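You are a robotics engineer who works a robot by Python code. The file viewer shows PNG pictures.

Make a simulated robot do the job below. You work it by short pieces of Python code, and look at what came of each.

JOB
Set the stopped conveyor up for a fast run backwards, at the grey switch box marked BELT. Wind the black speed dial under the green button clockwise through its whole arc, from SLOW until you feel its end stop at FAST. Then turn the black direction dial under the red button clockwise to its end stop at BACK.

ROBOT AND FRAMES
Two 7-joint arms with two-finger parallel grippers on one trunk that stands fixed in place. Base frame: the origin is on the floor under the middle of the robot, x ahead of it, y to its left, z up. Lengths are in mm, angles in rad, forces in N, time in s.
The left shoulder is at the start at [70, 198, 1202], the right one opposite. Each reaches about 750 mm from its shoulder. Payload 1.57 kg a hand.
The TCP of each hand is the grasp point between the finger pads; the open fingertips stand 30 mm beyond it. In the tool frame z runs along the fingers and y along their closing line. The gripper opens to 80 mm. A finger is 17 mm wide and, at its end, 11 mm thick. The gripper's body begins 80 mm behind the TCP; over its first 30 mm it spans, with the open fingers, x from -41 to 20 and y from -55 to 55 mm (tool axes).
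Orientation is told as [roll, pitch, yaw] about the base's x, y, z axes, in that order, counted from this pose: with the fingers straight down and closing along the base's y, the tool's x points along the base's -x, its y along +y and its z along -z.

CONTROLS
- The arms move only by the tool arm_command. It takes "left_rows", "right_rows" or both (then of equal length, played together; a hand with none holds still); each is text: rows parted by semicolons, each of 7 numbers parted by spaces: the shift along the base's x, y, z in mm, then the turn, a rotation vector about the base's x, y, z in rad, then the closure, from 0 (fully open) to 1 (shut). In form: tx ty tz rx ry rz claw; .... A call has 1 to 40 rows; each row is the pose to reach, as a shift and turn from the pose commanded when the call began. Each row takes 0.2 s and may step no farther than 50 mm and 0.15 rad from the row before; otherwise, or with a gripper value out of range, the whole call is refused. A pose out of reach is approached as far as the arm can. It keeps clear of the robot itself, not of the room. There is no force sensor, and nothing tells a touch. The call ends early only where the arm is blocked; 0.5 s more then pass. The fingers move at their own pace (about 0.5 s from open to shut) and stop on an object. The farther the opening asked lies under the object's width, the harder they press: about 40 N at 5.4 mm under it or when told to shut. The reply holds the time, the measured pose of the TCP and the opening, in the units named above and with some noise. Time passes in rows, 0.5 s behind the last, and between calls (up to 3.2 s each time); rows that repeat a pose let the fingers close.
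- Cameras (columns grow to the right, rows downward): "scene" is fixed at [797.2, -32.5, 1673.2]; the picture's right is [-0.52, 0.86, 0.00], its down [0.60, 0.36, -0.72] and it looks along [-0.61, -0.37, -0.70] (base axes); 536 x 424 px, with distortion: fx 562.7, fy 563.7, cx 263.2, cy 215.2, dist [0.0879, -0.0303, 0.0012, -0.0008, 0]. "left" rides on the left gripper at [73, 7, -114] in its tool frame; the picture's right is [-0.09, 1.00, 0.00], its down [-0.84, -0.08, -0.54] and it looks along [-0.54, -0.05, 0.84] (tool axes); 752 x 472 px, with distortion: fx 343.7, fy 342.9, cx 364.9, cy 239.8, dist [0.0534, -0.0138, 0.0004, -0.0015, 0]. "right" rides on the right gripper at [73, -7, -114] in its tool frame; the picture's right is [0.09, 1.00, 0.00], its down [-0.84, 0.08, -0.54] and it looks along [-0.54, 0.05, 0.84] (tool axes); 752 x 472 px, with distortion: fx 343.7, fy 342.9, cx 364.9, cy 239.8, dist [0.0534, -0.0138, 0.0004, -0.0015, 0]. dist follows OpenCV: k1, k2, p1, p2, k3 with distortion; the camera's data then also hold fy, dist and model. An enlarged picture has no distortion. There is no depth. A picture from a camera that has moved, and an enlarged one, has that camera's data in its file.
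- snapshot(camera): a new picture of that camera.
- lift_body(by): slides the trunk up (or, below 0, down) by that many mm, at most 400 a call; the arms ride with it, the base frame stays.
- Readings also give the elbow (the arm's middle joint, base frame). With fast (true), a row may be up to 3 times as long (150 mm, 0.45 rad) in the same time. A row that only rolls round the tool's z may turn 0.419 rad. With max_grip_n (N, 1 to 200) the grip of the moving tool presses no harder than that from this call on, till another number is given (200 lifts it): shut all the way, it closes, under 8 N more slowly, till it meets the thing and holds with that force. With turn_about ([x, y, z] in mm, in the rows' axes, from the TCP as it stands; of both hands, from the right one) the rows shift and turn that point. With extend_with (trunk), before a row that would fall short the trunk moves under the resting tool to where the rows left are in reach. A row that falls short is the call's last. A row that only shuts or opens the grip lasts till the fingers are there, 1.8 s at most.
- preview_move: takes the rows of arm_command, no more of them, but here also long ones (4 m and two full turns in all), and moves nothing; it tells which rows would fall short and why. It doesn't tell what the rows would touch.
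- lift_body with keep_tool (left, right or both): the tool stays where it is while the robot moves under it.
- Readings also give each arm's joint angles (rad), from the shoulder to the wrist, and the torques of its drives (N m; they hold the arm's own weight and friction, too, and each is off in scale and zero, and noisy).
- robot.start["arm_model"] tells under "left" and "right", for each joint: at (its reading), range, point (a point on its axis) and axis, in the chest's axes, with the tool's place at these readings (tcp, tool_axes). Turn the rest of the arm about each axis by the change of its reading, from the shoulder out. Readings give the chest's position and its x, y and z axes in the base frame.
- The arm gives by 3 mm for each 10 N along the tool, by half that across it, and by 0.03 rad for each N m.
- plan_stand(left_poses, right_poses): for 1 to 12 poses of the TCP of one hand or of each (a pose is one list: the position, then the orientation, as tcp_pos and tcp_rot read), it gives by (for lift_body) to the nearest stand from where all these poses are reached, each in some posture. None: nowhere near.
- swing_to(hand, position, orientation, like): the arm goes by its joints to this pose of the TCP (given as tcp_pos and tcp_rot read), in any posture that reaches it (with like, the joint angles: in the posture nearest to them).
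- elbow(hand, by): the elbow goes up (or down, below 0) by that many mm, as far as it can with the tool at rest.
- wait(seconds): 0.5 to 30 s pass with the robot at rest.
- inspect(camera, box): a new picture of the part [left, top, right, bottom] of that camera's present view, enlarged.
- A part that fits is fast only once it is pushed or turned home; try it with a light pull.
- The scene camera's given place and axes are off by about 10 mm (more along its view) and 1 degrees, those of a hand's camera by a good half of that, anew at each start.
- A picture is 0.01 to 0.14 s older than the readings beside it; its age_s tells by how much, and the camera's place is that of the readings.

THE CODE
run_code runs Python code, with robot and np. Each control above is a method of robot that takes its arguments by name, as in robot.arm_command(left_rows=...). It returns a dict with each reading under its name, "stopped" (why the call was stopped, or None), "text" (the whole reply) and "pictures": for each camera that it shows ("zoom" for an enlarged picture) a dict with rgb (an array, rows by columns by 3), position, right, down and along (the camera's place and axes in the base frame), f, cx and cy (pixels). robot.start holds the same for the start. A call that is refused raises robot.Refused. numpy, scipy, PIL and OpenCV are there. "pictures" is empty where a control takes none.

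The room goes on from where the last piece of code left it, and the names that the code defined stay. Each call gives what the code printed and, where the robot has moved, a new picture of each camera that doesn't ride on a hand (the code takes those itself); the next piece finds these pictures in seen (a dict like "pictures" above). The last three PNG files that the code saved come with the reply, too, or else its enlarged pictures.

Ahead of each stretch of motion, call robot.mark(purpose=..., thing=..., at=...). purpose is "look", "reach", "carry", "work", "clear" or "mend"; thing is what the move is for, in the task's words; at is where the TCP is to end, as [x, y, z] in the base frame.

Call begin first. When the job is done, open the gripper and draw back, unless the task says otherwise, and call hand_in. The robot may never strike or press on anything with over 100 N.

Request:
begin()

```text
The code runs in /workdir/runs/start0.
t: 0.0
left_tcp_pos: [469.0, -39.6, 1181.3]
left_tcp_rot: [0.004, 0.002, 0.002]
left_gripper_width: 80.0
left_joint angles: [1.796, 0.047, -1.185, 1.26, 1.679, -2.011, 1.283]
left_joint torques: [11.53, 1.29, 5.45, 0.79, -0.72, -0.16, 0.01]
left_elbow: [312.4, 185.5, 1266.7]
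right_tcp_pos: [78.5, -536.7, 1197.1]
right_tcp_rot: [-0.001, 0.002, 0.001]
right_gripper_width: 79.8
right_joint angles: [2.304, 0.272, 0.96, 1.88, 0.796, 1.641, 0.735]
right_joint torques: [2.84, -4.66, -4.48, -4.17, 0.38, -0.07, -0.06]
right_elbow: [231.6, -288.6, 1369.8]
trunk travel left (down, up): [-775.0, 165.0]
chest position: [2.9, -0.4, 1201.4]
chest axes: [[1.0, 0.0, -0.0021], [0.0, 1.0, 0.0015], [0.0021, -0.0015, 1.0]]
at 0 s; pictures: scene
```

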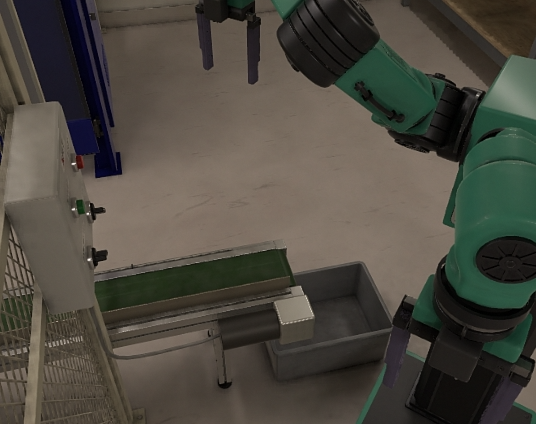

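```python
from PIL import Image
import json
def save(p,name,scale=1):
    im=Image.fromarray(np.asarray(p['rgb']).astype('uint8'))
    if scale!=1: im=im.resize((int(im.width*scale),int(im.height*scale)),Image.LANCZOS)
    im.save(name)
def meta(p): return {k:(np.round(v,4).tolist() if not isinstance(v,(str,type(None))) else v) for k,v in p.items() if k!='rgb'}
print(robot.start.keys())
print(robot.start['arm_model'])
z=robot.inspect(camera='scene',box=[0,90,180,330]); print(z['text']); sz=z['pictures']['zoom']; print(meta(sz)); save(sz,'z.png')
l=robot.snapshot(camera='left')['pictures']['left']; r=robot.snapshot(camera='right')['pictures']['right']
print(meta(l),meta(r)); save(l,'l.png'); save(r,'r.png')
print(meta(robot.start['pictures']['scene']))
```

```text
dict_keys(['stopped', 'text', 't', 'left_tcp_pos', 'left_tcp_rot', 'left_gripper_width', 'left_joint angles', 'left_joint torques', 'left_elbow', 'right_tcp_pos', 'right_tcp_rot', 'right_gripper_width', 'right_joint angles', 'right_joint torques', 'right_elbow', 'trunk travel left (down, up)', 'chest position', 'chest axes', 'pictures', 'arm_model'])
{'left': {'at': [1.79647, 0.04747, -1.18525, 1.2603, 1.67918, -2.01114, 1.28299], 'range': [[-1.15192, 2.96706], [-0.40143, 2.56563], [-2.56563, 2.56563], [0.03491, 2.51327], [-2.86234, 2.86234], [-2.00713, 2.00713], [-3.00197, 3.00197]], 'point': [[67.5, 135.3, 0.2], [67.5, 200.2, 0.1], [140.4, 203.7, 17.0], [309.4, 186.4, 67.0], [359.0, 116.5, 108.8], [463.9, -35.1, 192.0], [464.0, -35.2, 137.0]], 'axis': [[0.0, -1.0, 0.0015], [-0.2258, 0.0015, 0.9742], [-0.9731, -0.0478, -0.2254], [0.2266, -0.3769, -0.8981], [-0.2572, 0.8662, -0.4284], [-0.9584, -0.2854, -0.0017], [-0.0023, 0.0018, 1.0]], 'slides': [False, False, False, False, False, False, False], 'tcp': [464.4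, -35.5, -18.0], 'tool_axes': [[-1.0, -0.0016, -0.0023], [-0.0016, 1.0, -0.0018], [0.0023, -0.0018, -1.0]]}, 'right': {'at': [2.30349, 0.2721, 0.95923, 1.88059, 0.79604, 1.64113, 0.73531], 'range': [[-1.15192, 2.96706], [-0.40143, 2.56563], [-2.56563, 2.56563], [0.03491, 2.51327], [-2.86234, 2.86234], [-2.00713, 2.00713], [-3.00197, 3.00197]], 'point': [[67.5, -131.7, 0.6], [67.5, -196.6, 0.7], [121.1, -216.6, 49.2], [230.8, -285.4, 169.9], [177.6, -360.2, 195.7], [72.6, -532.5, 209.4], [72.8, -532.7, 154.4]], 'axis': [[0.0, -1.0, 0.0015], [0.6704, -0.0011, -0.742], [0.7147, -0.2679, 0.6461], [0.4344, -0.554, -0.7102], [-0.74, -0.6691, 0.0694], [0.6709, -0.7416, 0.0039], [0.0032, -0.0023, -1.0]], 'slides': [False, False, False, False, False, False, False], 'tcp': [73.3, -533.0, -0.6], 'tool_axes': [[-1.0, -0.0001, -0.0032], [-0.0001, 1.0, -0.0023], [0.0032, -0.0023, -1.0]]}}
1.77 times; it has an f, cx and cy of its own
{'position': [797.2, -32.5, 1673.2], 'right': [-0.5172, 0.8559, 0.0], 'down': [0.5962, 0.3603, -0.7174], 'along': [-0.614, -0.371, -0.6966], 'f': 995.0, 'cx': 479.3, 'cy': 219.7, 'age_s': 0.081}
{'position': [398.4, -31.7, 1295.0], 'right': [0.091, 0.9959, 0.0011], 'down': [0.8377, -0.0772, 0.5405], 'along': [0.5384, -0.0483, -0.8413], 'f': 343.7, 'cx': 364.9, 'cy': 239.8, 'fy': 342.9, 'dist': [0.0534, -0.0138, 0.0004, -0.0015, 0.0], 'model': 'radial', 'age_s': 0.095} {'position': [5.9, -543.5, 1312.0], 'right': [-0.0925, 0.9957, 0.0017], 'down': [0.8371, 0.0768, 0.5416], 'along': [0.5391, 0.0515, -0.8406], 'f': 343.7, 'cx': 364.9, 'cy': 239.8, 'fy': 342.9, 'dist': [0.0534, -0.0138, 0.0004, -0.0015, 0.0], 'model': 'radial', 'age_s': 0.091}
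{'position': [797.2, -32.5, 1673.2], 'right': [-0.5172, 0.8559, 0.0], 'down': [0.5962, 0.3603, -0.7174], 'along': [-0.614, -0.371, -0.6966], 'f': 562.7, 'cx': 263.2, 'cy': 215.2, 'fy': 563.7, 'dist': [0.0879, -0.0303, 0.0012, -0.0008, 0.0], 'model': 'radial', 'age_s': 0.081}
at 0 s; pictures: z.png, l.png, r.png
```

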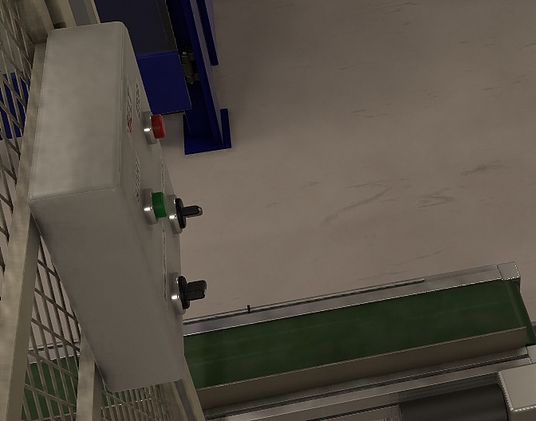

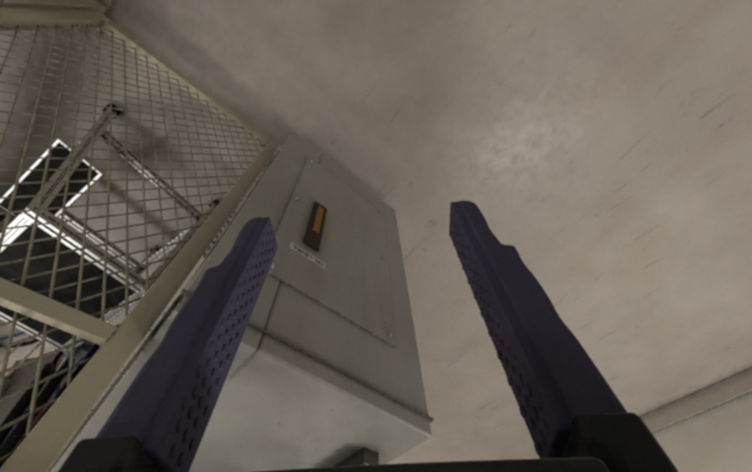

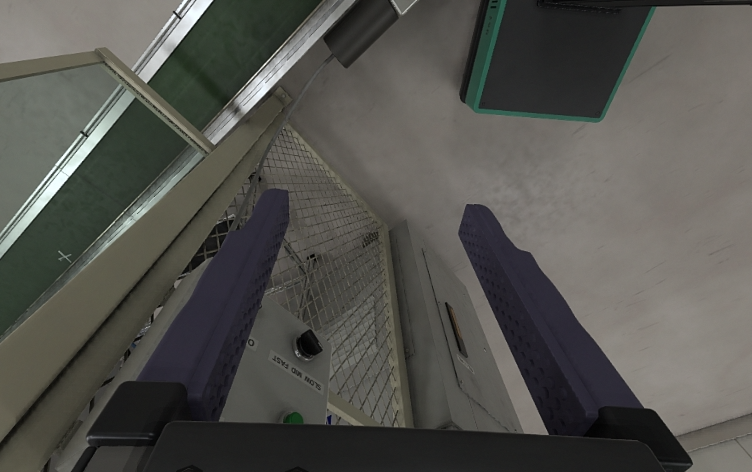

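```python
import cv2
def ray(p,u,v):
    f=p['f']; fy=p.get('fy',f) or f
    if p.get('dist') is not None:
        K=np.array([[f,0,p['cx']],[0,fy,p['cy']],[0,0,1.]])
        x,y=cv2.undistortPoints(np.array([[[u,v]]],float),K,np.array(p['dist'],float))[0,0]
    else: x,y=(u-p['cx'])/f,(v-p['cy'])/fy
    d=np.array(p['right'])*x+np.array(p['down'])*y+np.array(p['along'])
    return np.array(p['position'],float),d/np.linalg.norm(d)
def tri(*rs):
    A=np.zeros((3,3));b=np.zeros(3)
    for o,d in rs:
        M=np.eye(3)-np.outer(d,d);A+=M;b+=M@o
    X=np.linalg.solve(A,b)
    return X,[np.linalg.norm(np.cross(X-o,d)) for o,d in rs]
def proj(p,X):
    d=np.array(X,float)-np.array(p['position']); c=np.array([d@np.array(p['right']),d@np.array(p['down']),d@np.array(p['along'])])
    f=p['f']; fy=p.get('fy',f) or f
    K=np.array([[f,0,p['cx']],[0,fy,p['cy']],[0,0,1.]])
    D=np.array(p['dist'],float) if p.get('dist') is not None else np.zeros(5)
    return cv2.projectPoints(c[None],np.zeros(3),np.zeros(3),K,D)[0][0,0]
z1=robot.inspect(camera='scene',box=[45,140,135,280])['pictures']['zoom']; save(z1,'z1.png',2); print(meta(z1))
z2=robot.inspect(camera='right',box=[210,290,370,440])['pictures']['zoom']; save(z2,'z2.png',2); print(meta(z2))
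S=robot.start['pictures']['scene']
print(tri(ray(S,82,207),ray(r,293,417)))
print(tri(ray(S,101,256),ray(r,311,343)))
```

```text
{'position': [797.2, -32.5, 1673.2], 'right': [-0.5172, 0.8559, 0.0], 'down': [0.5962, 0.3603, -0.7174], 'along': [-0.614, -0.371, -0.6966], 'f': 1706.7, 'cx': 787.6, 'cy': 226.3, 'age_s': 0.081}
{'position': [5.9, -543.5, 1312.0], 'right': [-0.0925, 0.9957, 0.0017], 'down': [0.8371, 0.0768, 0.5416], 'along': [0.5391, 0.0515, -0.8406], 'f': 1097.5, 'cx': 611.7, 'cy': -158.9, 'age_s': 0.091}
(array([ 403.94358855, -589.9501181 , 1083.50835388]), [np.float64(0.41272960496730016), np.float64(0.4127296049671588)])
(array([ 402.77618296, -582.76656922,  976.29311403]), [np.float64(0.6086419934308851), np.float64(0.6086419934308246)])
at 0 s; pictures: z1.png, z2.png
```

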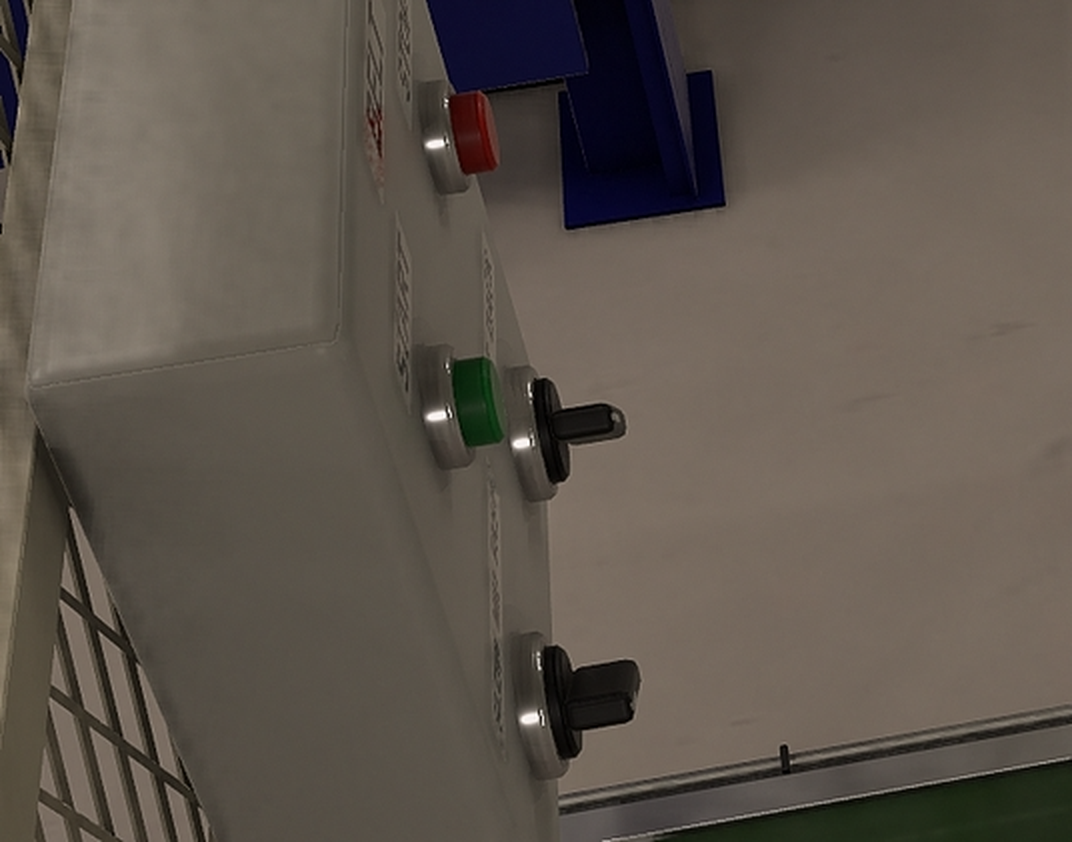

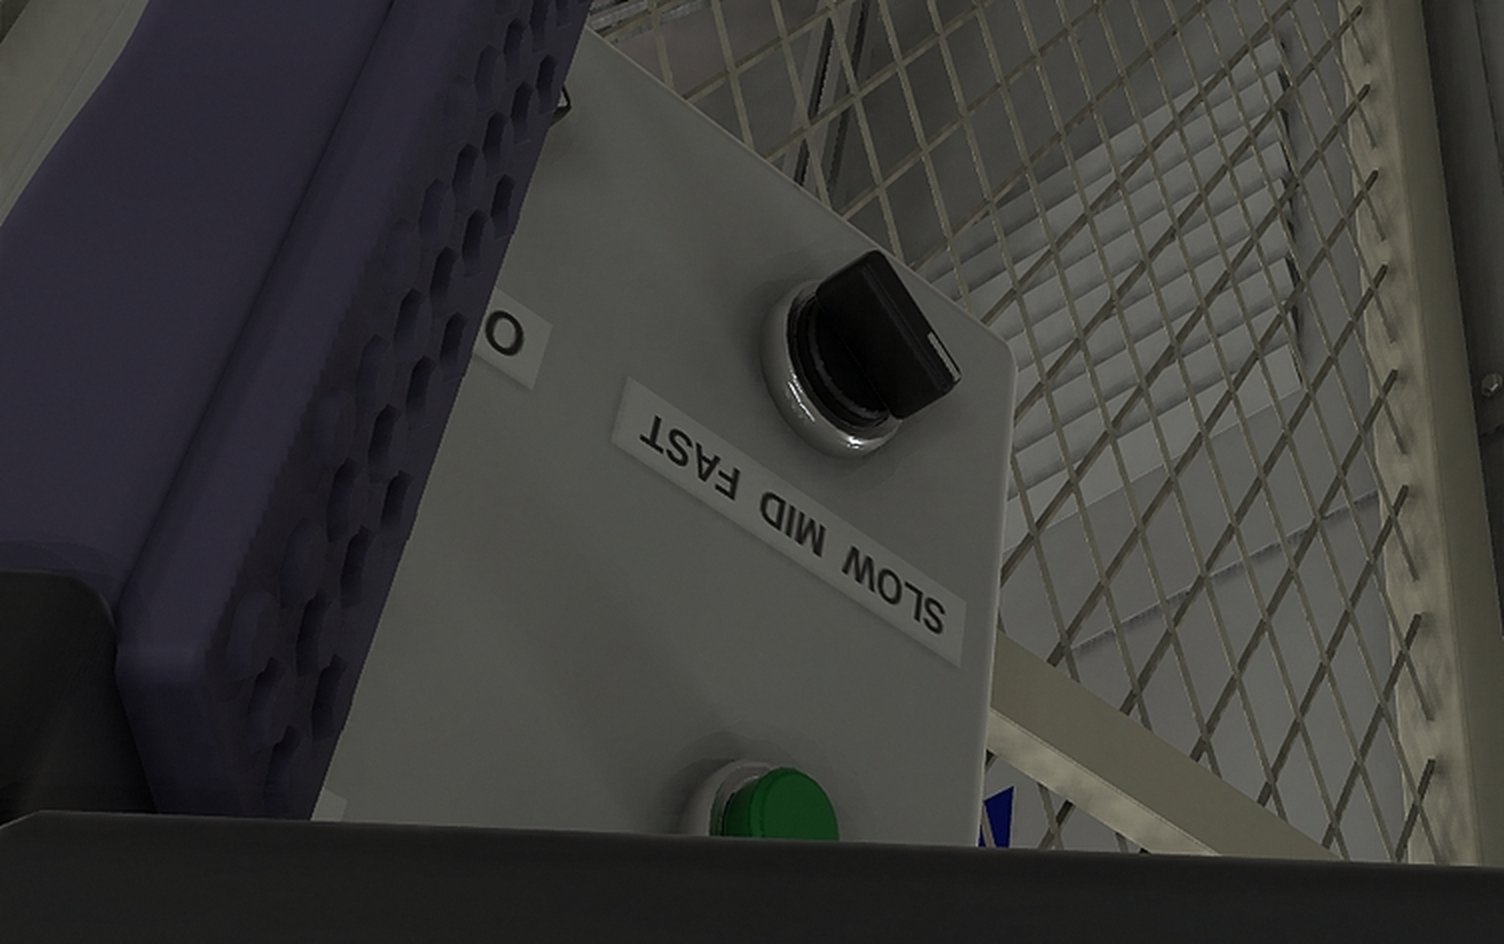

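```python
def onz(rr,z):
    o,d=rr; return o+d*(z-o[2])/d[2]
def Z1(u,v): return ray(z1,u/2,v/2)
def Z2(u,v): return ray(z2,u/2,v/2)
G,e=tri(Z1(491,400),Z2(796,806)); print('green top',G,e)
K,e=tri(Z1(633,686),Z2(915,320)); print('knob top',K,e)
print('red',onz(Z1(488,130),G[2]))
print('knob2',onz(Z1(618,420),K[2]))
# label corners
print('label tl',tri(Z1(494,725),Z2(961,666)))
# text dir from right cam
for zz in (1015,):
    a=onz(Z2(961,666),zz); b=onz(Z2(612,442),zz); print(a,b,b-a, np.degrees(np.arctan2(*(b-a)[1::-1])))
a=onz(Z2(1012,350),930); b=onz(Z2(600,40),930); print(a,b,np.degrees(np.arctan2(*(b-a)[1::-1])))
a=onz(ray(sz,122,186),1150); b=onz(ray(sz,127,27),1150); c=onz(ray(sz,30,200),1150); print(a,b,c,np.degrees(np.arctan2(*(b-a)[1::-1])),np.degrees(np.arctan2(*(c-a)[1::-1])))
```

```text
green top [ 403.99324505 -586.30712993 1085.48206326] [np.float64(1.5688782917340802), np.float64(1.5688782917340807)]
knob top [ 395.47044921 -576.00341983  977.34862483] [np.float64(0.16927743392762526), np.float64(0.1692774339276615)]
red [ 324.61904073 -665.89094485 1085.48206326]
knob2 [ 318.34150359 -652.39293856  977.34862483]
label tl (array([ 450.84531914, -559.71086983, 1024.68058731]), [np.float64(0.3628712308469269), np.float64(0.3628712308467523)])
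[ 465.4339642 -559.9419697 1015.       ] [ 394.2491138 -634.0452495 1015.       ] [-71.1848504  -74.10327979   0.        ] -133.84924389579376
[ 459.49584371 -555.38416148  930.        ] [ 362.03352299 -654.51212156  930.        ] -134.51456490323952
[ 448.19197891 -569.90317665 1150.        ] [ 284.62274908 -730.36057818 1150.        ] [ 496.45150164 -618.74325864 1150.        ] -135.55022991622545 -45.342567808787614
at 0 s; pictures: none, as the robot has not moved
```

```python
from scipy.spatial.transform import Rotation as Rot
np.set_printoptions(precision=3,suppress=True)
az=np.radians(-45.0)
A=np.array([np.cos(az),np.sin(az),0]); UP=np.array([0,0,1.]); RT=np.cross(A,UP)
print(A,RT)
def onpl(rr,d,n=None):
    n=A if n is None else n
    o,v=rr; return o+v*(d-o@n)/(v@n)
def pc(X): return np.array([X@RT,X[2],X@A])
dK=K@A
p1=onpl(Z2(953,375),dK); p0=onpl(Z2(868,256),dK); print(pc(p0),pc(p1),np.linalg.norm(p1-p0),np.degrees(np.arctan2((p1-p0)@RT,(p1-p0)[2])))
print('label',pc(np.array([450.8,-559.7,1024.7])),'green',pc(G))
R0=np.diag([-1.,1,-1])
def Rof(rpy): return Rot.from_euler('xyz',rpy).as_matrix()@R0
def rpyof(R): return Rot.from_matrix(R@R0.T).as_euler('xyz')
def Rt(roll,flip=False):
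    x=UP if flip else -UP
    R=np.column_stack([x,np.cross(A,x),A])
    return Rot.from_rotvec(A*roll).as_matrix()@R
M=robot.start['arm_model']['right']
def fk(q,chest=None,axes=None,full=False):
    chest=np.array(robot.start['chest position'] if chest is None else chest); C=np.array(robot.start['chest axes'] if axes is None else axes).T
    R=np.eye(3);t=np.zeros(3);pts=[]
    for i in range(7):
        p=np.array(M['point'][i]);a=np.array(M['axis'][i]);a=a/np.linalg.norm(a)
        pts.append(chest+C@(R@p+t))
        Ri=Rot.from_rotvec(a*(q[i]-M['at'][i])).as_matrix()
        t=t+R@(p-Ri@p);R=R@Ri
    P=chest+C@(R@np.array(M['tcp'])+t); RR=C@R@np.array(M['tool_axes']).T
    return (P,RR,pts) if full else (P,RR)
print(fk(robot.start['right_joint angles']))
P0=np.array(robot.start['right_tcp_pos']);Rs=Rof(robot.start['right_tcp_rot'])
def row(P,R,c,Pc,Rc): return ' '.join('%.4f'%v for v in [*(P-Pc),*Rot.from_matrix(R@Rc.T).as_rotvec(),c])
for flip in (False,True):
    wp=[(K-A*120,Rt(np.radians(-60),flip)),(K-A*18,Rt(np.radians(-60),flip)),(K-A*18,Rt(0,flip)),(K-A*18,Rt(np.radians(70),flip))]
    try: print(robot.preview_move(right_rows=';'.join(row(P,R,0.5,P0,Rs) for P,R in wp))['text'])
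    except Exception as e: print(e)
```

```text
[ 0.707 -0.707  0.   ] [-0.707 -0.707  0.   ]
[143.723 969.811 686.936] [114.193 983.861 686.936] 32.70165116643562 -64.55531724078945
label [  77.004 1024.7    714.531] green [ 128.915 1085.482  700.248]
(array([  76.414, -533.517, 1199.8  ]), array([[-1.   , -0.001,  0.001],
       [-0.001,  1.   , -0.001],
       [-0.001, -0.001, -1.   ]]))
right hand would fall short: row 1, 2, 3, 4 (row 1: joint 4 at its end (1 is at the shoulder); short by 222.0 mm and 1.082 rad; another posture of the arm reaches the last pose; with extend_with the robot looks for a place from which the rows are in reach)
right hand would fall short: row 3, 4 (row 3: joint 2, 5 at its end (1 is at the shoulder); short by 1.0 mm and 1.414 rad; another posture of the arm reaches the last pose; with extend_with the robot looks for a place from which the rows are in reach)
at 0 s; pictures: scene
```

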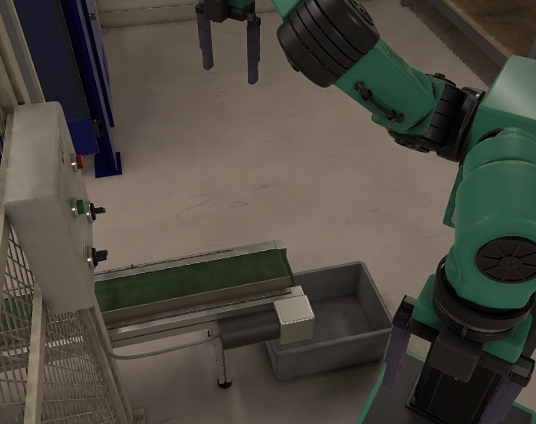

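```python
from scipy.optimize import least_squares
lo,hi=np.array(M['range']).T
q0=np.array(robot.start['right_joint angles'])
def ik(P,R,qs,w=0.02,dz=0,qref=None):
    qref=qs if qref is None else qref
    def f(q):
        p,r_=fk(q); p=p+[0,0,dz]
        return np.r_[(p-P)/100,Rot.from_matrix(r_@R.T).as_rotvec()*3,w*(q-qref)]
    s=least_squares(f,np.clip(qs,lo+.03,hi-.03),bounds=(lo+.02,hi-.02))
    return s.x,np.linalg.norm(s.fun[:6])
rng=np.random.default_rng(0)
for flip in (False,True):
    print('flip',flip)
    sols=[]
    for i in range(25):
        qs=q0 if i==0 else rng.uniform(lo,hi)
        q,e=ik(K-A*110,Rt(np.radians(-62),flip),qs,qref=q0)
        if e<0.02 and not any(np.abs(q-s).max()<0.1 for s in sols):
            sols.append(q); print(q,round(e,4),'dist',np.round(np.linalg.norm(q-q0),2),'elbow',fk(q,full=True)[2][3])
```

```text
flip False
[ 2.947  1.283  2.291  2.348  2.641  1.71  -1.728] 0.0011 dist 3.59 elbow [  98.289 -442.432 1248.191]
[ 1.237 -0.381  2.405  2.058 -2.132  1.351 -0.109] 0.0006 dist 3.61 elbow [ 289.271 -121.263 1103.988]
[ 1.295 -0.381  2.175  2.388  0.754 -1.401 -2.906] 0.0013 dist 5.07 elbow [ 297.385 -125.189 1121.029]
[-0.749  0.011  0.635  2.028 -1.77  -0.275  1.136] 0.0026 dist 4.46 elbow [ -83.16  -216.282 1003.593]
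[-1.132  0.568  0.602  2.407  2.233  0.875 -2.459] 0.0017 dist 5.02 elbow [-102.835 -344.644 1095.01 ]
[ 0.344  1.786 -1.659  2.093 -0.772 -1.609  1.659] 0.001 dist 5.19 elbow [  59.295 -446.989 1225.58 ]
[-0.718 -0.084  0.829  2.31   2.842  0.197  2.812] 0.0013 dist 4.48 elbow [ -80.309 -196.475 1000.492]
[ 2.947  1.314  1.948  2.108 -0.683 -1.681  1.75 ] 0.0008 dist 4.1 elbow [  87.931 -445.165 1237.529]
flip True
[2.947 1.283 2.291 2.347 2.64  1.71  1.413] 0.0006 dist 2.7 elbow [  98.255 -442.475 1247.986]
[-0.654 -0.127  0.786  2.069 -2.216 -0.075 -1.638] 0.0009 dist 5.16 elbow [ -66.232 -184.903  991.023]
[ 1.296 -0.381  2.175  2.388  0.754 -1.401  0.235] 0.0007 dist 3.56 elbow [ 297.421 -125.178 1121.142]
[ 0.439  1.816 -1.419  2.365  2.543  1.619  1.294] 0.0005 dist 3.89 elbow [  59.945 -446.06  1234.068]
[ 0.125  1.794 -1.467  2.098 -0.74  -1.637 -1.45 ] 0.0009 dist 5.56 elbow [  69.809 -446.762 1230.101]
at 0 s; pictures: none, as the robot has not moved
```

```python
def margin(q): return np.minimum(q-lo,hi-q)
def swing_eval(q1,dz=0,qa=q0):
    Ps=[];dmin=1e9
    for s in np.linspace(0,1,25):
        P,R,pts=fk(qa+(q1-qa)*s,full=True)
        P=P+[0,0,dz]
        Ps.append(P)
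        for X in (P+R[:,2]*30,P+R@[90,0,-114],pts[5]+[0,0,dz],pts[3]+[0,0,dz]):
            dmin=min(dmin,687-X@A)
    Ps=np.array(Ps);d=Ps[-1]-Ps[0];d/=np.linalg.norm(d)
    dev=np.linalg.norm(np.cross(Ps-Ps[0],d),axis=1).max()
    return round(dmin),round(dev),round(np.linalg.norm(np.diff(Ps,axis=0),axis=1).sum()),round(Ps[:,2].min())
allsol={}
for dz in (0,150):
  for flip in (False,True):
    print('dz',dz,'flip',flip)
    sols=[]
    for i in range(60):
        qs=rng.uniform(lo,hi)
        q,e=ik(K-A*100,Rt(np.radians(-62),flip),qs,w=0.003,dz=dz)
        if e<0.02 and q[6]<0.55 and not any(np.abs(q-s).max()<0.3 for s in sols):
            sols.append(q)
    sols.sort(key=lambda q:np.abs(q-q0).max())
    allsol[dz,flip]=sols
    for q in sols: print(q,'marg %.2f'%margin(q).min(),'dist %.2f'%np.linalg.norm(q-q0),'elb',fk(q,full=True)[2][3].round()+[0,0,dz],swing_eval(q,dz))
```

```text
dz 0 flip False
[ 2.947  1.282  2.31   2.317  2.655  1.677 -1.725] marg 0.02 dist 3.60 elb [  99. -442. 1249.] (65, 52, 362, 977)
[ 0.03   1.831 -1.029  2.325  2.615  1.643 -1.774] marg 0.19 dist 4.62 elb [  84. -445. 1243.] (24, 390, 1270, 977)
[ 0.521  1.814 -1.471  2.336  2.548  1.576 -1.859] marg 0.18 dist 4.63 elb [  56. -446. 1232.] (27, 426, 1378, 977)
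[-0.336 -0.381  0.774  2.033 -0.991  0.072 -0.113] marg 0.02 dist 3.72 elb [  10. -122.  969.] (34, 247, 833, 977)
[-0.354 -0.381  0.68   2.149 -0.333 -0.068 -0.803] marg 0.02 dist 3.77 elb [   8. -120.  971.] (34, 229, 773, 977)
[ 1.218 -0.381  2.364  2.031 -2.138  1.313 -0.101] marg 0.02 dist 3.61 elb [ 288. -122. 1100.] (62, 118, 704, 977)
[-0.732  2.051 -0.409  2.284  2.836  1.789 -1.512] marg 0.03 dist 4.86 elb [ 160. -424. 1263.] (13, 349, 1171, 977)
[ 1.571  2.041 -2.354  2.362  2.375  1.315 -2.115] marg 0.15 dist 5.06 elb [ -25. -429. 1182.] (19, 461, 1589, 977)
[-1.132  0.632  0.613  2.376  2.265  0.903 -2.44 ] marg 0.02 dist 5.01 elb [ -94. -357. 1099.] (19, 199, 681, 977)
[ 1.877  2.322 -2.509  2.374  2.289  1.071 -2.309] marg 0.06 dist 5.34 elb [ -74. -391. 1133.] (15, 436, 1646, 977)
[ 1.382 -0.286  2.211  2.35   0.685 -1.456 -2.982] marg 0.02 dist 5.13 elb [ 309. -148. 1139.] (26, 153, 528, 977)
dz 0 flip True
[-0.65  -0.056  0.718  2.009 -1.926 -0.153 -1.916] marg 0.35 dist 5.15 elb [ -65. -201.  990.] (11, 318, 1069, 977)
[-0.694 -0.044  0.829  2.282  2.842  0.215 -0.323] marg 0.02 dist 4.08 elb [ -75. -207.  997.] (-21, 208, 618, 977)
[ 1.277 -0.381  2.137  2.358  0.74  -1.364  0.245] marg 0.02 dist 3.52 elb [ 296. -126. 1118.] (25, 150, 521, 977)
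[-0.816  0.191  0.542  1.994 -1.57  -0.443 -2.084] marg 0.34 dist 5.27 elb [ -90. -259. 1018.] (-3, 335, 1129, 977)
[ 0.625  1.786 -1.882  2.061 -0.799 -1.543 -1.52 ] marg 0.45 dist 5.57 elb [  48. -447. 1219.] (1, 621, 2035, 977)
[ 1.049  1.822 -2.246  2.051 -0.862 -1.479 -1.585] marg 0.32 dist 5.67 elb [  26. -444. 1207.] (-1, 638, 2079, 977)
[-0.94   0.318  0.651  2.371  2.307  0.608  0.433] marg 0.14 dist 3.78 elb [-104. -291. 1047.] (14, 191, 626, 977)
[ 0.039  1.8   -1.37   2.075 -0.715 -1.615 -1.433] marg 0.39 dist 5.52 elb [  75. -446. 1232.] (-4, 586, 1949, 977)
[ 2.941  1.312  1.975  2.082 -0.671 -1.649 -1.387] marg 0.03 dist 4.48 elb [  89. -445. 1238.] (70, 305, 833, 861)
[-0.606 -0.125  0.851  2.091 -2.522  0.013 -1.333] marg 0.28 dist 5.16 elb [ -57. -187.  985.] (13, 329, 1108, 977)
[-1.024  0.547  0.415  2.001 -1.344 -0.79  -2.008] marg 0.13 dist 5.43 elb [ -94. -337. 1072.] (-21, 362, 1231, 977)
[-0.753  2.032 -0.771  2.121 -0.47  -1.77  -1.173] marg 0.24 dist 5.69 elb [ 149. -429. 1256.] (-24, 536, 1850, 976)
[ 1.433  1.916 -2.546  2.038 -0.947 -1.384 -1.671] marg 0.02 dist 5.81 elb [  -2. -437. 1188.] (-9, 640, 2098, 977)
[ 2.03   0.707  2.469  2.198 -0.101 -1.865 -0.77 ] marg 0.10 dist 4.24 elb [ 240. -372. 1261.] (60, 230, 672, 941)
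[-1.132  2.468 -0.673  2.205 -0.07  -1.866 -0.736] marg 0.02 dist 5.88 elb [ 247. -366. 1260.] (-15, 543, 1898, 970)
dz 150 flip False
[ 0.614 -0.381  1.997  1.358 -1.579  1.036 -0.393] marg 0.02 dist 3.45 elb [ 200. -127. 1148.] (22, 163, 677, 977)
[-0.089 -0.381  0.953  1.479 -0.473  0.473 -0.801] marg 0.02 dist 3.41 elb [  65. -125. 1111.] (-3, 233, 808, 977)
[ 0.379  1.263 -1.562  1.73   2.423  1.649 -1.676] marg 0.36 dist 4.42 elb [ 109. -427. 1257.] (-17, 447, 1441, 977)
[ 2.947  1.92   2.26   1.754  2.26   1.53  -1.79 ] marg 0.02 dist 3.66 elb [  67. -424. 1245.] (70, 72, 479, 977)
[-0.357 -0.219  0.61   1.679  0.449  0.333 -1.475] marg 0.18 dist 3.77 elb [   5. -158. 1112.] (-14, 244, 830, 977)
[-0.53  -0.01   0.448  1.783  1.125  0.422 -1.94 ] marg 0.39 dist 4.14 elb [ -34. -207. 1123.] (-23, 249, 838, 977)
[-0.612  0.995 -0.296  1.781  2.038  1.311 -1.929] marg 0.54 dist 4.40 elb [  10. -402. 1219.] (-33, 314, 1049, 977)
[-0.711  0.694  0.     1.798  1.822  1.047 -2.03 ] marg 0.44 dist 4.39 elb [ -34. -357. 1188.] (-31, 283, 951, 977)
dz 150 flip True
[-0.159 -0.381  1.12   1.78   2.036 -0.416 -0.032] marg 0.02 dist 3.59 elb [  44. -127. 1112.] (-80, 270, 821, 977)
[ 0.714 -0.381  2.051  1.793  1.265 -1.116  0.048] marg 0.02 dist 3.53 elb [ 218. -127. 1161.] (-59, 226, 712, 977)
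[-0.616  0.854 -0.294  1.363 -1.363 -1.185 -1.551] marg 0.54 dist 5.35 elb [  -6. -380. 1197.] (-115, 497, 1699, 977)
[-0.646  0.441  0.197  1.368 -1.884 -0.818 -1.53 ] marg 0.51 dist 5.29 elb [ -42. -309. 1157.] (-105, 441, 1506, 977)
[ 2.645  2.114  2.546  1.376 -1.154 -1.341 -1.501] marg 0.02 dist 4.90 elb [  23. -403. 1216.] (70, 334, 956, 847)
[-0.476  1.047 -0.637  1.379 -1.13  -1.358 -1.493] marg 0.65 dist 5.37 elb [  26. -405. 1217.] (-108, 536, 1832, 977)
[-0.213  1.175 -1.058  1.4   -0.939 -1.488 -1.419] marg 0.52 dist 5.38 elb [  59. -418. 1233.] (-90, 582, 1980, 977)
[ 1.106  0.045  2.546  1.746  0.832 -1.57  -0.205] marg 0.02 dist 3.90 elb [ 283. -224. 1220.] (-36, 212, 685, 977)
[ 0.154  1.231 -1.551  1.424 -0.777 -1.586 -1.34 ] marg 0.42 dist 5.41 elb [  88. -423. 1244.] (-65, 633, 2135, 977)
[ 0.592  1.215 -2.116  1.453 -0.605 -1.674 -1.243] marg 0.33 dist 5.51 elb [ 120. -423. 1253.] (-35, 688, 2288, 977)
[ 0.904  1.136 -2.546  1.486 -0.436 -1.743 -1.136] marg 0.02 dist 5.62 elb [ 150. -417. 1260.] (-8, 730, 2395, 976)
[-0.496 -0.012  0.715  1.514 -2.842 -0.429 -1.044] marg 0.02 dist 5.37 elb [ -30. -212. 1122.] (-84, 397, 1379, 977)
at 0 s; pictures: none, as the robot has not moved
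```

```python
K2=np.array([318.3,-652.4,977.3])
def ikm(P,R,qs,dz=0):
    def f(q):
        p,r_=fk(q); p=p+[0,0,dz]
        m=margin(q)
        return np.r_[(p-P)/10,Rot.from_matrix(r_@R.T).as_rotvec()*30,0.05*np.exp(-m[:6]/0.15)]
    s=least_squares(f,np.clip(qs,lo+.03,hi-.03),bounds=(lo+.005,hi-.005))
    return s.x,np.linalg.norm(s.fun[:6])
qa=np.array([2.947,1.282,2.31,2.317,2.655,1.677,-1.725])
for dz in (0,60,120):
    print(dz)
    for nm,P,ro in (('pre',K-A*100,-62),('pre80',K-A*80,-62),('g1',K-A*18,-62),('g1e',K-A*18,70),('mid',(K+K2)/2-A*60,0),('pre2',K2-A*55,-45),('g2',K2-A*18,-45)):
        q,e=ikm(P,Rt(np.radians(ro)),qa,dz); print(nm,q,round(e,3),'marg %.2f'%margin(q).min(),fk(q,full=True)[2][3].round()+[0,0,dz])
```

```text
0
pre [ 2.819  1.256  2.418  2.312  2.683  1.698 -1.691] 0.0 marg 0.15 [ 109. -440. 1252.]
pre80 [ 2.837  1.261  2.438  2.25   2.7    1.628 -1.692] 0.0 marg 0.13 [ 108. -440. 1252.]
g1 [ 2.892  1.325  2.502  2.035  2.716  1.403 -1.733] 0.0 marg 0.06 [ 103. -443. 1239.]
g1e [2.892 1.326 2.502 2.035 2.716 1.403 0.571] 0.0 marg 0.06 [ 103. -443. 1239.]
mid [ 2.763  1.172  2.349  2.139  2.681  1.567 -0.384] 0.0 marg 0.18 [ 118. -435. 1268.]
pre2 [ 2.688  1.139  2.245  2.042  2.632  1.557 -0.971] 0.0 marg 0.23 [ 123. -433. 1270.]
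g2 [ 2.711  1.174  2.3    1.913  2.637  1.423 -0.989] 0.0 marg 0.23 [ 120. -435. 1264.]
60
pre [ 2.804  1.543  2.404  2.125  2.487  1.648 -1.783] 0.0 marg 0.16 [  86. -447. 1244.]
pre80 [ 2.826  1.548  2.426  2.067  2.505  1.581 -1.782] 0.0 marg 0.14 [  87. -447. 1243.]
g1 [ 2.901  1.61   2.498  1.861  2.52   1.356 -1.809] 0.0 marg 0.07 [  86. -446. 1231.]
g1e [2.902 1.61  2.498 1.861 2.52  1.356 0.494] 0.0 marg 0.07 [  86. -446. 1231.]
mid [ 2.765  1.459  2.369  1.957  2.513  1.526 -0.493] 0.0 marg 0.20 [  92. -447. 1262.]
pre2 [ 2.692  1.415  2.298  1.858  2.491  1.515 -1.085] 0.0 marg 0.27 [  95. -447. 1270.]
g2 [ 2.739  1.456  2.346  1.732  2.482  1.375 -1.103] 0.0 marg 0.22 [  92. -447. 1262.]
120
pre [ 2.814  1.816  2.402  1.894  2.307  1.553 -1.821] 0.0 marg 0.15 [  65. -435. 1240.]
pre80 [ 2.84   1.824  2.426  1.839  2.319  1.487 -1.819] 0.0 marg 0.13 [  67. -434. 1239.]
g1 [ 2.931  1.889  2.508  1.635  2.315  1.264 -1.832] 0.0 marg 0.04 [  73. -429. 1225.]
g1e [2.931 1.89  2.508 1.634 2.315 1.264 0.472] 0.0 marg 0.04 [  73. -429. 1225.]
mid [ 2.798  1.745  2.386  1.729  2.334  1.437 -0.551] 0.0 marg 0.17 [  69. -440. 1257.]
pre2 [ 2.742  1.702  2.332  1.625  2.321  1.422 -1.156] 0.0 marg 0.23 [  68. -442. 1266.]
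g2 [ 2.8    1.75   2.385  1.494  2.293  1.28  -1.164] 0.0 marg 0.17 [  68. -439. 1255.]
at 0 s; pictures: none, as the robot has not moved
```

```python
Ppre=K-A*105; Rpre=Rt(np.radians(-62))
qp,e=ikm(Ppre,Rpre,qa); print(qp,e)
N=20
path=[]
Pf0,Rf0=fk(q0)
for i in range(1,N+1):
    s=i/N
    P,R=fk(q0+(qp-q0)*s)
    path.append((P+(P0-Pf0)*(1-s),R))
prev=(P0,Rs)
for P,R in path:
    print(P.round(),R[:,2].round(2),round(np.linalg.norm(P-prev[0])),round(Rot.from_matrix(R@prev[1].T).magnitude(),3),round(687-P@A)); prev=(P,R)
rest=[(K-A*60,Rpre),(K-A*15,Rpre),(K-A*15,Rt(0)),(K-A*15,Rt(1.3)),(K-A*60,Rt(1.3)),(K2-A*60,Rt(-0.8)),(K2-A*15,Rt(-0.8)),(K2-A*15,Rt(0.9)),(K2-A*110,Rt(0.9))]
pv=robot.preview_move(right_rows=';'.join(row(P,R,0.0,P0,Rs) for P,R in path+rest)); print({k:v for k,v in pv.items() if k!='pictures'})
```

```text
[ 2.815  1.256  2.414  2.327  2.677  1.716 -1.692] 0.00019991343437432521
[  95. -545. 1171.] [ 0.13  0.03 -0.99] 32 0.176 235
[ 112. -551. 1147.] [ 0.25  0.05 -0.97] 30 0.168 218
[ 130. -555. 1126.] [ 0.37  0.07 -0.93] 28 0.163 203
[ 147. -558. 1107.] [ 0.48  0.08 -0.87] 26 0.158 188
[ 165. -559. 1090.] [ 0.59  0.09 -0.8 ] 24 0.152 175
[ 182. -560. 1076.] [ 0.69  0.08 -0.72] 22 0.147 162
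[ 199. -561. 1064.] [ 0.77  0.06 -0.63] 20 0.141 150
[ 214. -560. 1054.] [ 0.84  0.04 -0.54] 19 0.136 139
[ 229. -560. 1045.] [ 0.9   0.   -0.44] 17 0.13 129
[ 242. -559. 1038.] [ 0.94 -0.05 -0.35] 15 0.124 121
[ 253. -558. 1031.] [ 0.96 -0.1  -0.25] 14 0.118 114
[ 264. -556. 1025.] [ 0.97 -0.17 -0.17] 12 0.113 107
[ 273. -553. 1018.] [ 0.97 -0.24 -0.1 ] 11 0.107 103
[ 282. -550. 1012.] [ 0.95 -0.31 -0.04] 11 0.101 99
[ 289. -546. 1006.] [ 0.92 -0.39  0.01] 11 0.096 97
[ 296. -540. 1000.] [ 0.89 -0.46  0.04] 11 0.091 96
[ 303. -533.  994.] [ 0.84 -0.53  0.05] 11 0.087 96
[ 309. -524.  988.] [ 0.8  -0.6   0.05] 12 0.083 98
[ 315. -514.  982.] [ 0.75 -0.66  0.03] 13 0.08 101
[ 321. -502.  977.] [ 0.71 -0.71  0.  ] 14 0.077 105
{'stopped': None, 'text': 'every row is in reach', 'every row is in reach': ''}
at 0 s; pictures: scene
```

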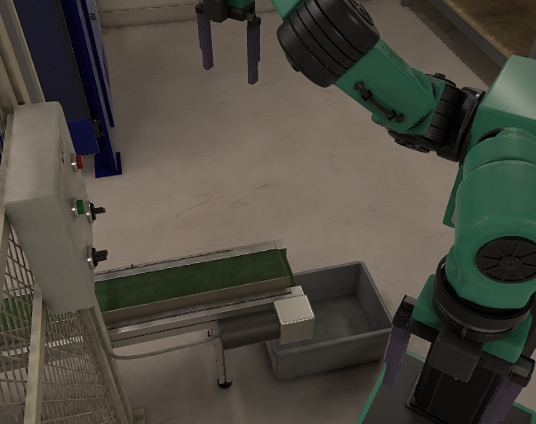

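```python
from scipy.spatial.transform import Slerp
ss=np.linspace(0,1,201)
dense=[]
for s in ss:
    P,R=fk(q0+(qp-q0)*s); dense.append((P+(P0-Pf0)*(1-s),R))
cum=np.r_[0,np.cumsum([Rot.from_matrix(b[1]@a[1].T).magnitude() for a,b in zip(dense,dense[1:])])]
w=np.r_[0.4,0.8,np.ones(16),0.75,0.4]; tt=np.cumsum(w)/w.sum()*cum[-1]; print(cum[-1]/w.sum())
rows=[]
for i,t in enumerate(tt):
    s=np.interp(t,cum,ss); P,R=fk(q0+(qp-q0)*s); P=P+(P0-Pf0)*(1-s)
    if i==len(tt)-1: P,R=Ppre,Rpre
    rows.append(row(P,R,0.5*min(1,(i+1)/12),P0,Rs))
print(robot.preview_move(right_rows=';'.join(rows))['text'])
robot.mark(purpose='reach',thing='black speed dial',at=Ppre.round(1).tolist())
res=robot.arm_command(right_rows=';'.join(rows)); print(res['text'])
Pc,Rc=Ppre.copy(),Rpre.copy()
h1=robot.snapshot(camera='right')['pictures']['right']; save(h1,'h1.png',1.5); print(meta(h1))
```

```text
0.13338353126693023
every row is in reach
t: 5.1
left_tcp_pos: [469.0, -39.6, 1180.9]
left_tcp_rot: [0.004, 0.004, 0.002]
left_gripper_width: 80.0
left_joint angles: [1.794, 0.047, -1.187, 1.262, 1.679, -2.011, 1.283]
left_joint torques: [11.36, 1.5, 5.37, 0.52, -0.72, -0.17, 0.05]
left_elbow: [312.0, 188.5, 1266.9]
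right_tcp_pos: [318.6, -500.2, 980.0]
right_tcp_rot: [-1.569, -0.485, 0.789]
right_gripper_width: 40.0
right_joint angles: [2.855, 1.244, 2.374, 2.358, 2.67, 1.728, -1.698]
right_joint torques: [3.51, -7.41, 2.27, 0.28, -0.36, 0.72, -0.04]
right_elbow: [107.5, -442.0, 1255.2]
right joints allow a turn about the tool's z of: [4.712, -1.396]
trunk travel left (down, up): [-775.0, 165.0]
chest position: [2.7, -1.3, 1200.7]
chest axes: [[1.0, 0.0, -0.0021], [0.0, 1.0, 0.0015], [0.0021, -0.0015, 1.0]]
{'position': [190.3, -467.4, 952.5], 'right': [0.2693, 0.2739, -0.9233], 'down': [0.1612, 0.9324, 0.3236], 'along': [0.9495, -0.2359, 0.2069], 'f': 343.7, 'cx': 364.9, 'cy': 239.8, 'fy': 342.9, 'dist': [0.0534, -0.0138, 0.0004, -0.0015, 0.0], 'model': 'radial', 'age_s': 0.108}
at 5 s; pictures: scene, h1.png
```

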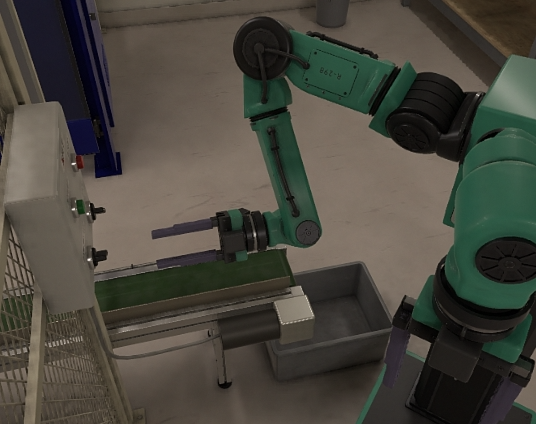

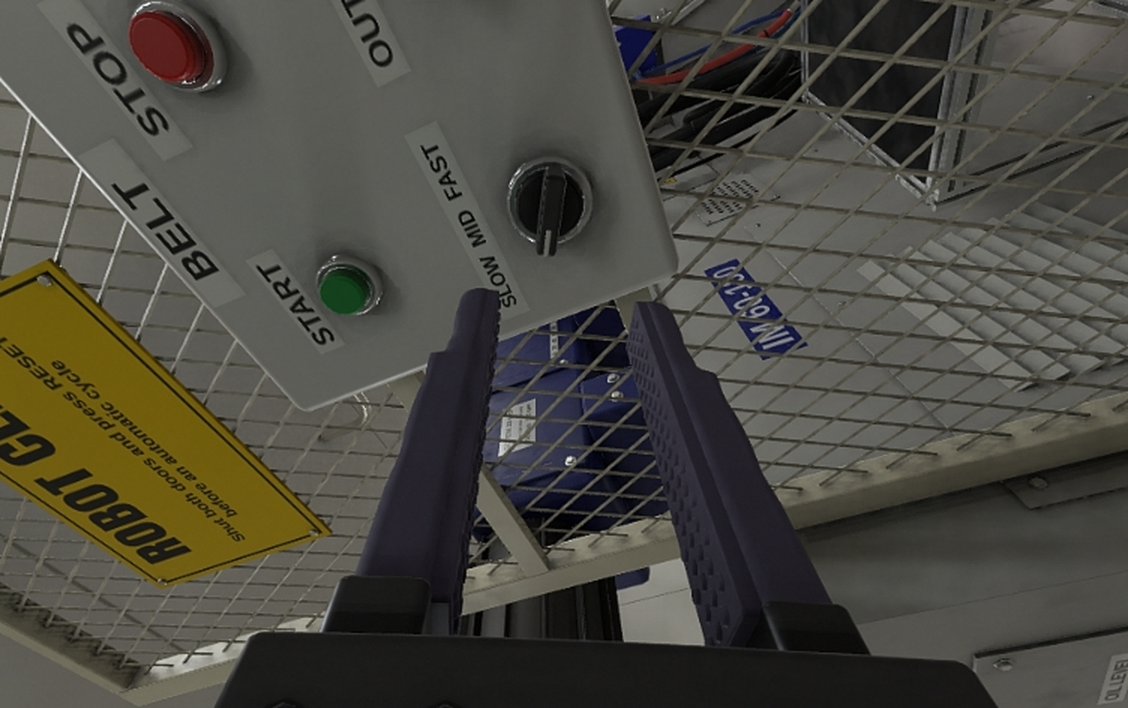

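```python
zz=robot.inspect(camera='right',box=[305,85,430,185]); print(zz['text'],zz.keys()); z3=zz['pictures']['zoom']; save(z3,'z3.png',2); print(meta(z3), z3['rgb'].shape)
z4=robot.inspect(camera='right',box=[280,160,480,285])['pictures']['zoom']; save(z4,'z4.png',2); print(meta(z4))
z5=robot.inspect(camera='scene',box=[70,190,230,290])['pictures']['zoom']; save(z5,'z5.png',2); print(meta(z5))
Pm=np.array(res['right_tcp_pos']);Rm=Rof(res['right_tcp_rot'])
print(Pm-Pc,Rot.from_matrix(Rm@Rc.T).as_rotvec(), Pm+Rm@[73,-7,-114],h1['position'])
print('start',P0+Rs@[73,-7,-114],r['position'])
print(fk(res['right_joint angles'],res['chest position'],res['chest axes'])[0])
```

```text
4.77 times; it has an f, cx and cy of its own dict_keys(['stopped', 'text', '4.77 times; it has an f, cx and cy of its own', 'pictures'])
{'position': [190.3, -467.4, 952.5], 'right': [0.2693, 0.2739, -0.9233], 'down': [0.1612, 0.9324, 0.3236], 'along': [0.9495, -0.2359, 0.2069], 'f': 1638.2, 'cx': 363.3, 'cy': 732.4, 'age_s': 0.108} (472, 752, 3)
{'position': [190.3, -467.4, 952.5], 'right': [0.2693, 0.2739, -0.9233], 'down': [0.1612, 0.9324, 0.3236], 'along': [0.9495, -0.2359, 0.2069], 'f': 1296.4, 'cx': 319.2, 'cy': 300.9, 'age_s': 0.108}
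{'position': [797.2, -32.5, 1673.2], 'right': [-0.5172, 0.8559, 0.0], 'down': [0.5962, 0.3603, -0.7174], 'along': [-0.614, -0.371, -0.6966], 'f': 1908.2, 'cx': 648.0, 'cy': 126.9, 'age_s': 0.098}
[-2.624  1.557  2.651] [-0.001  0.004  0.004] [ 189.841 -468.103  952.341] [ 190.3 -467.4  952.5]
start [   5.735 -543.659 1311.253] [   5.9 -543.5 1312. ]
[ 318.073 -498.363  981.626]
at 5 s; pictures: z3.png, z4.png, z5.png
```

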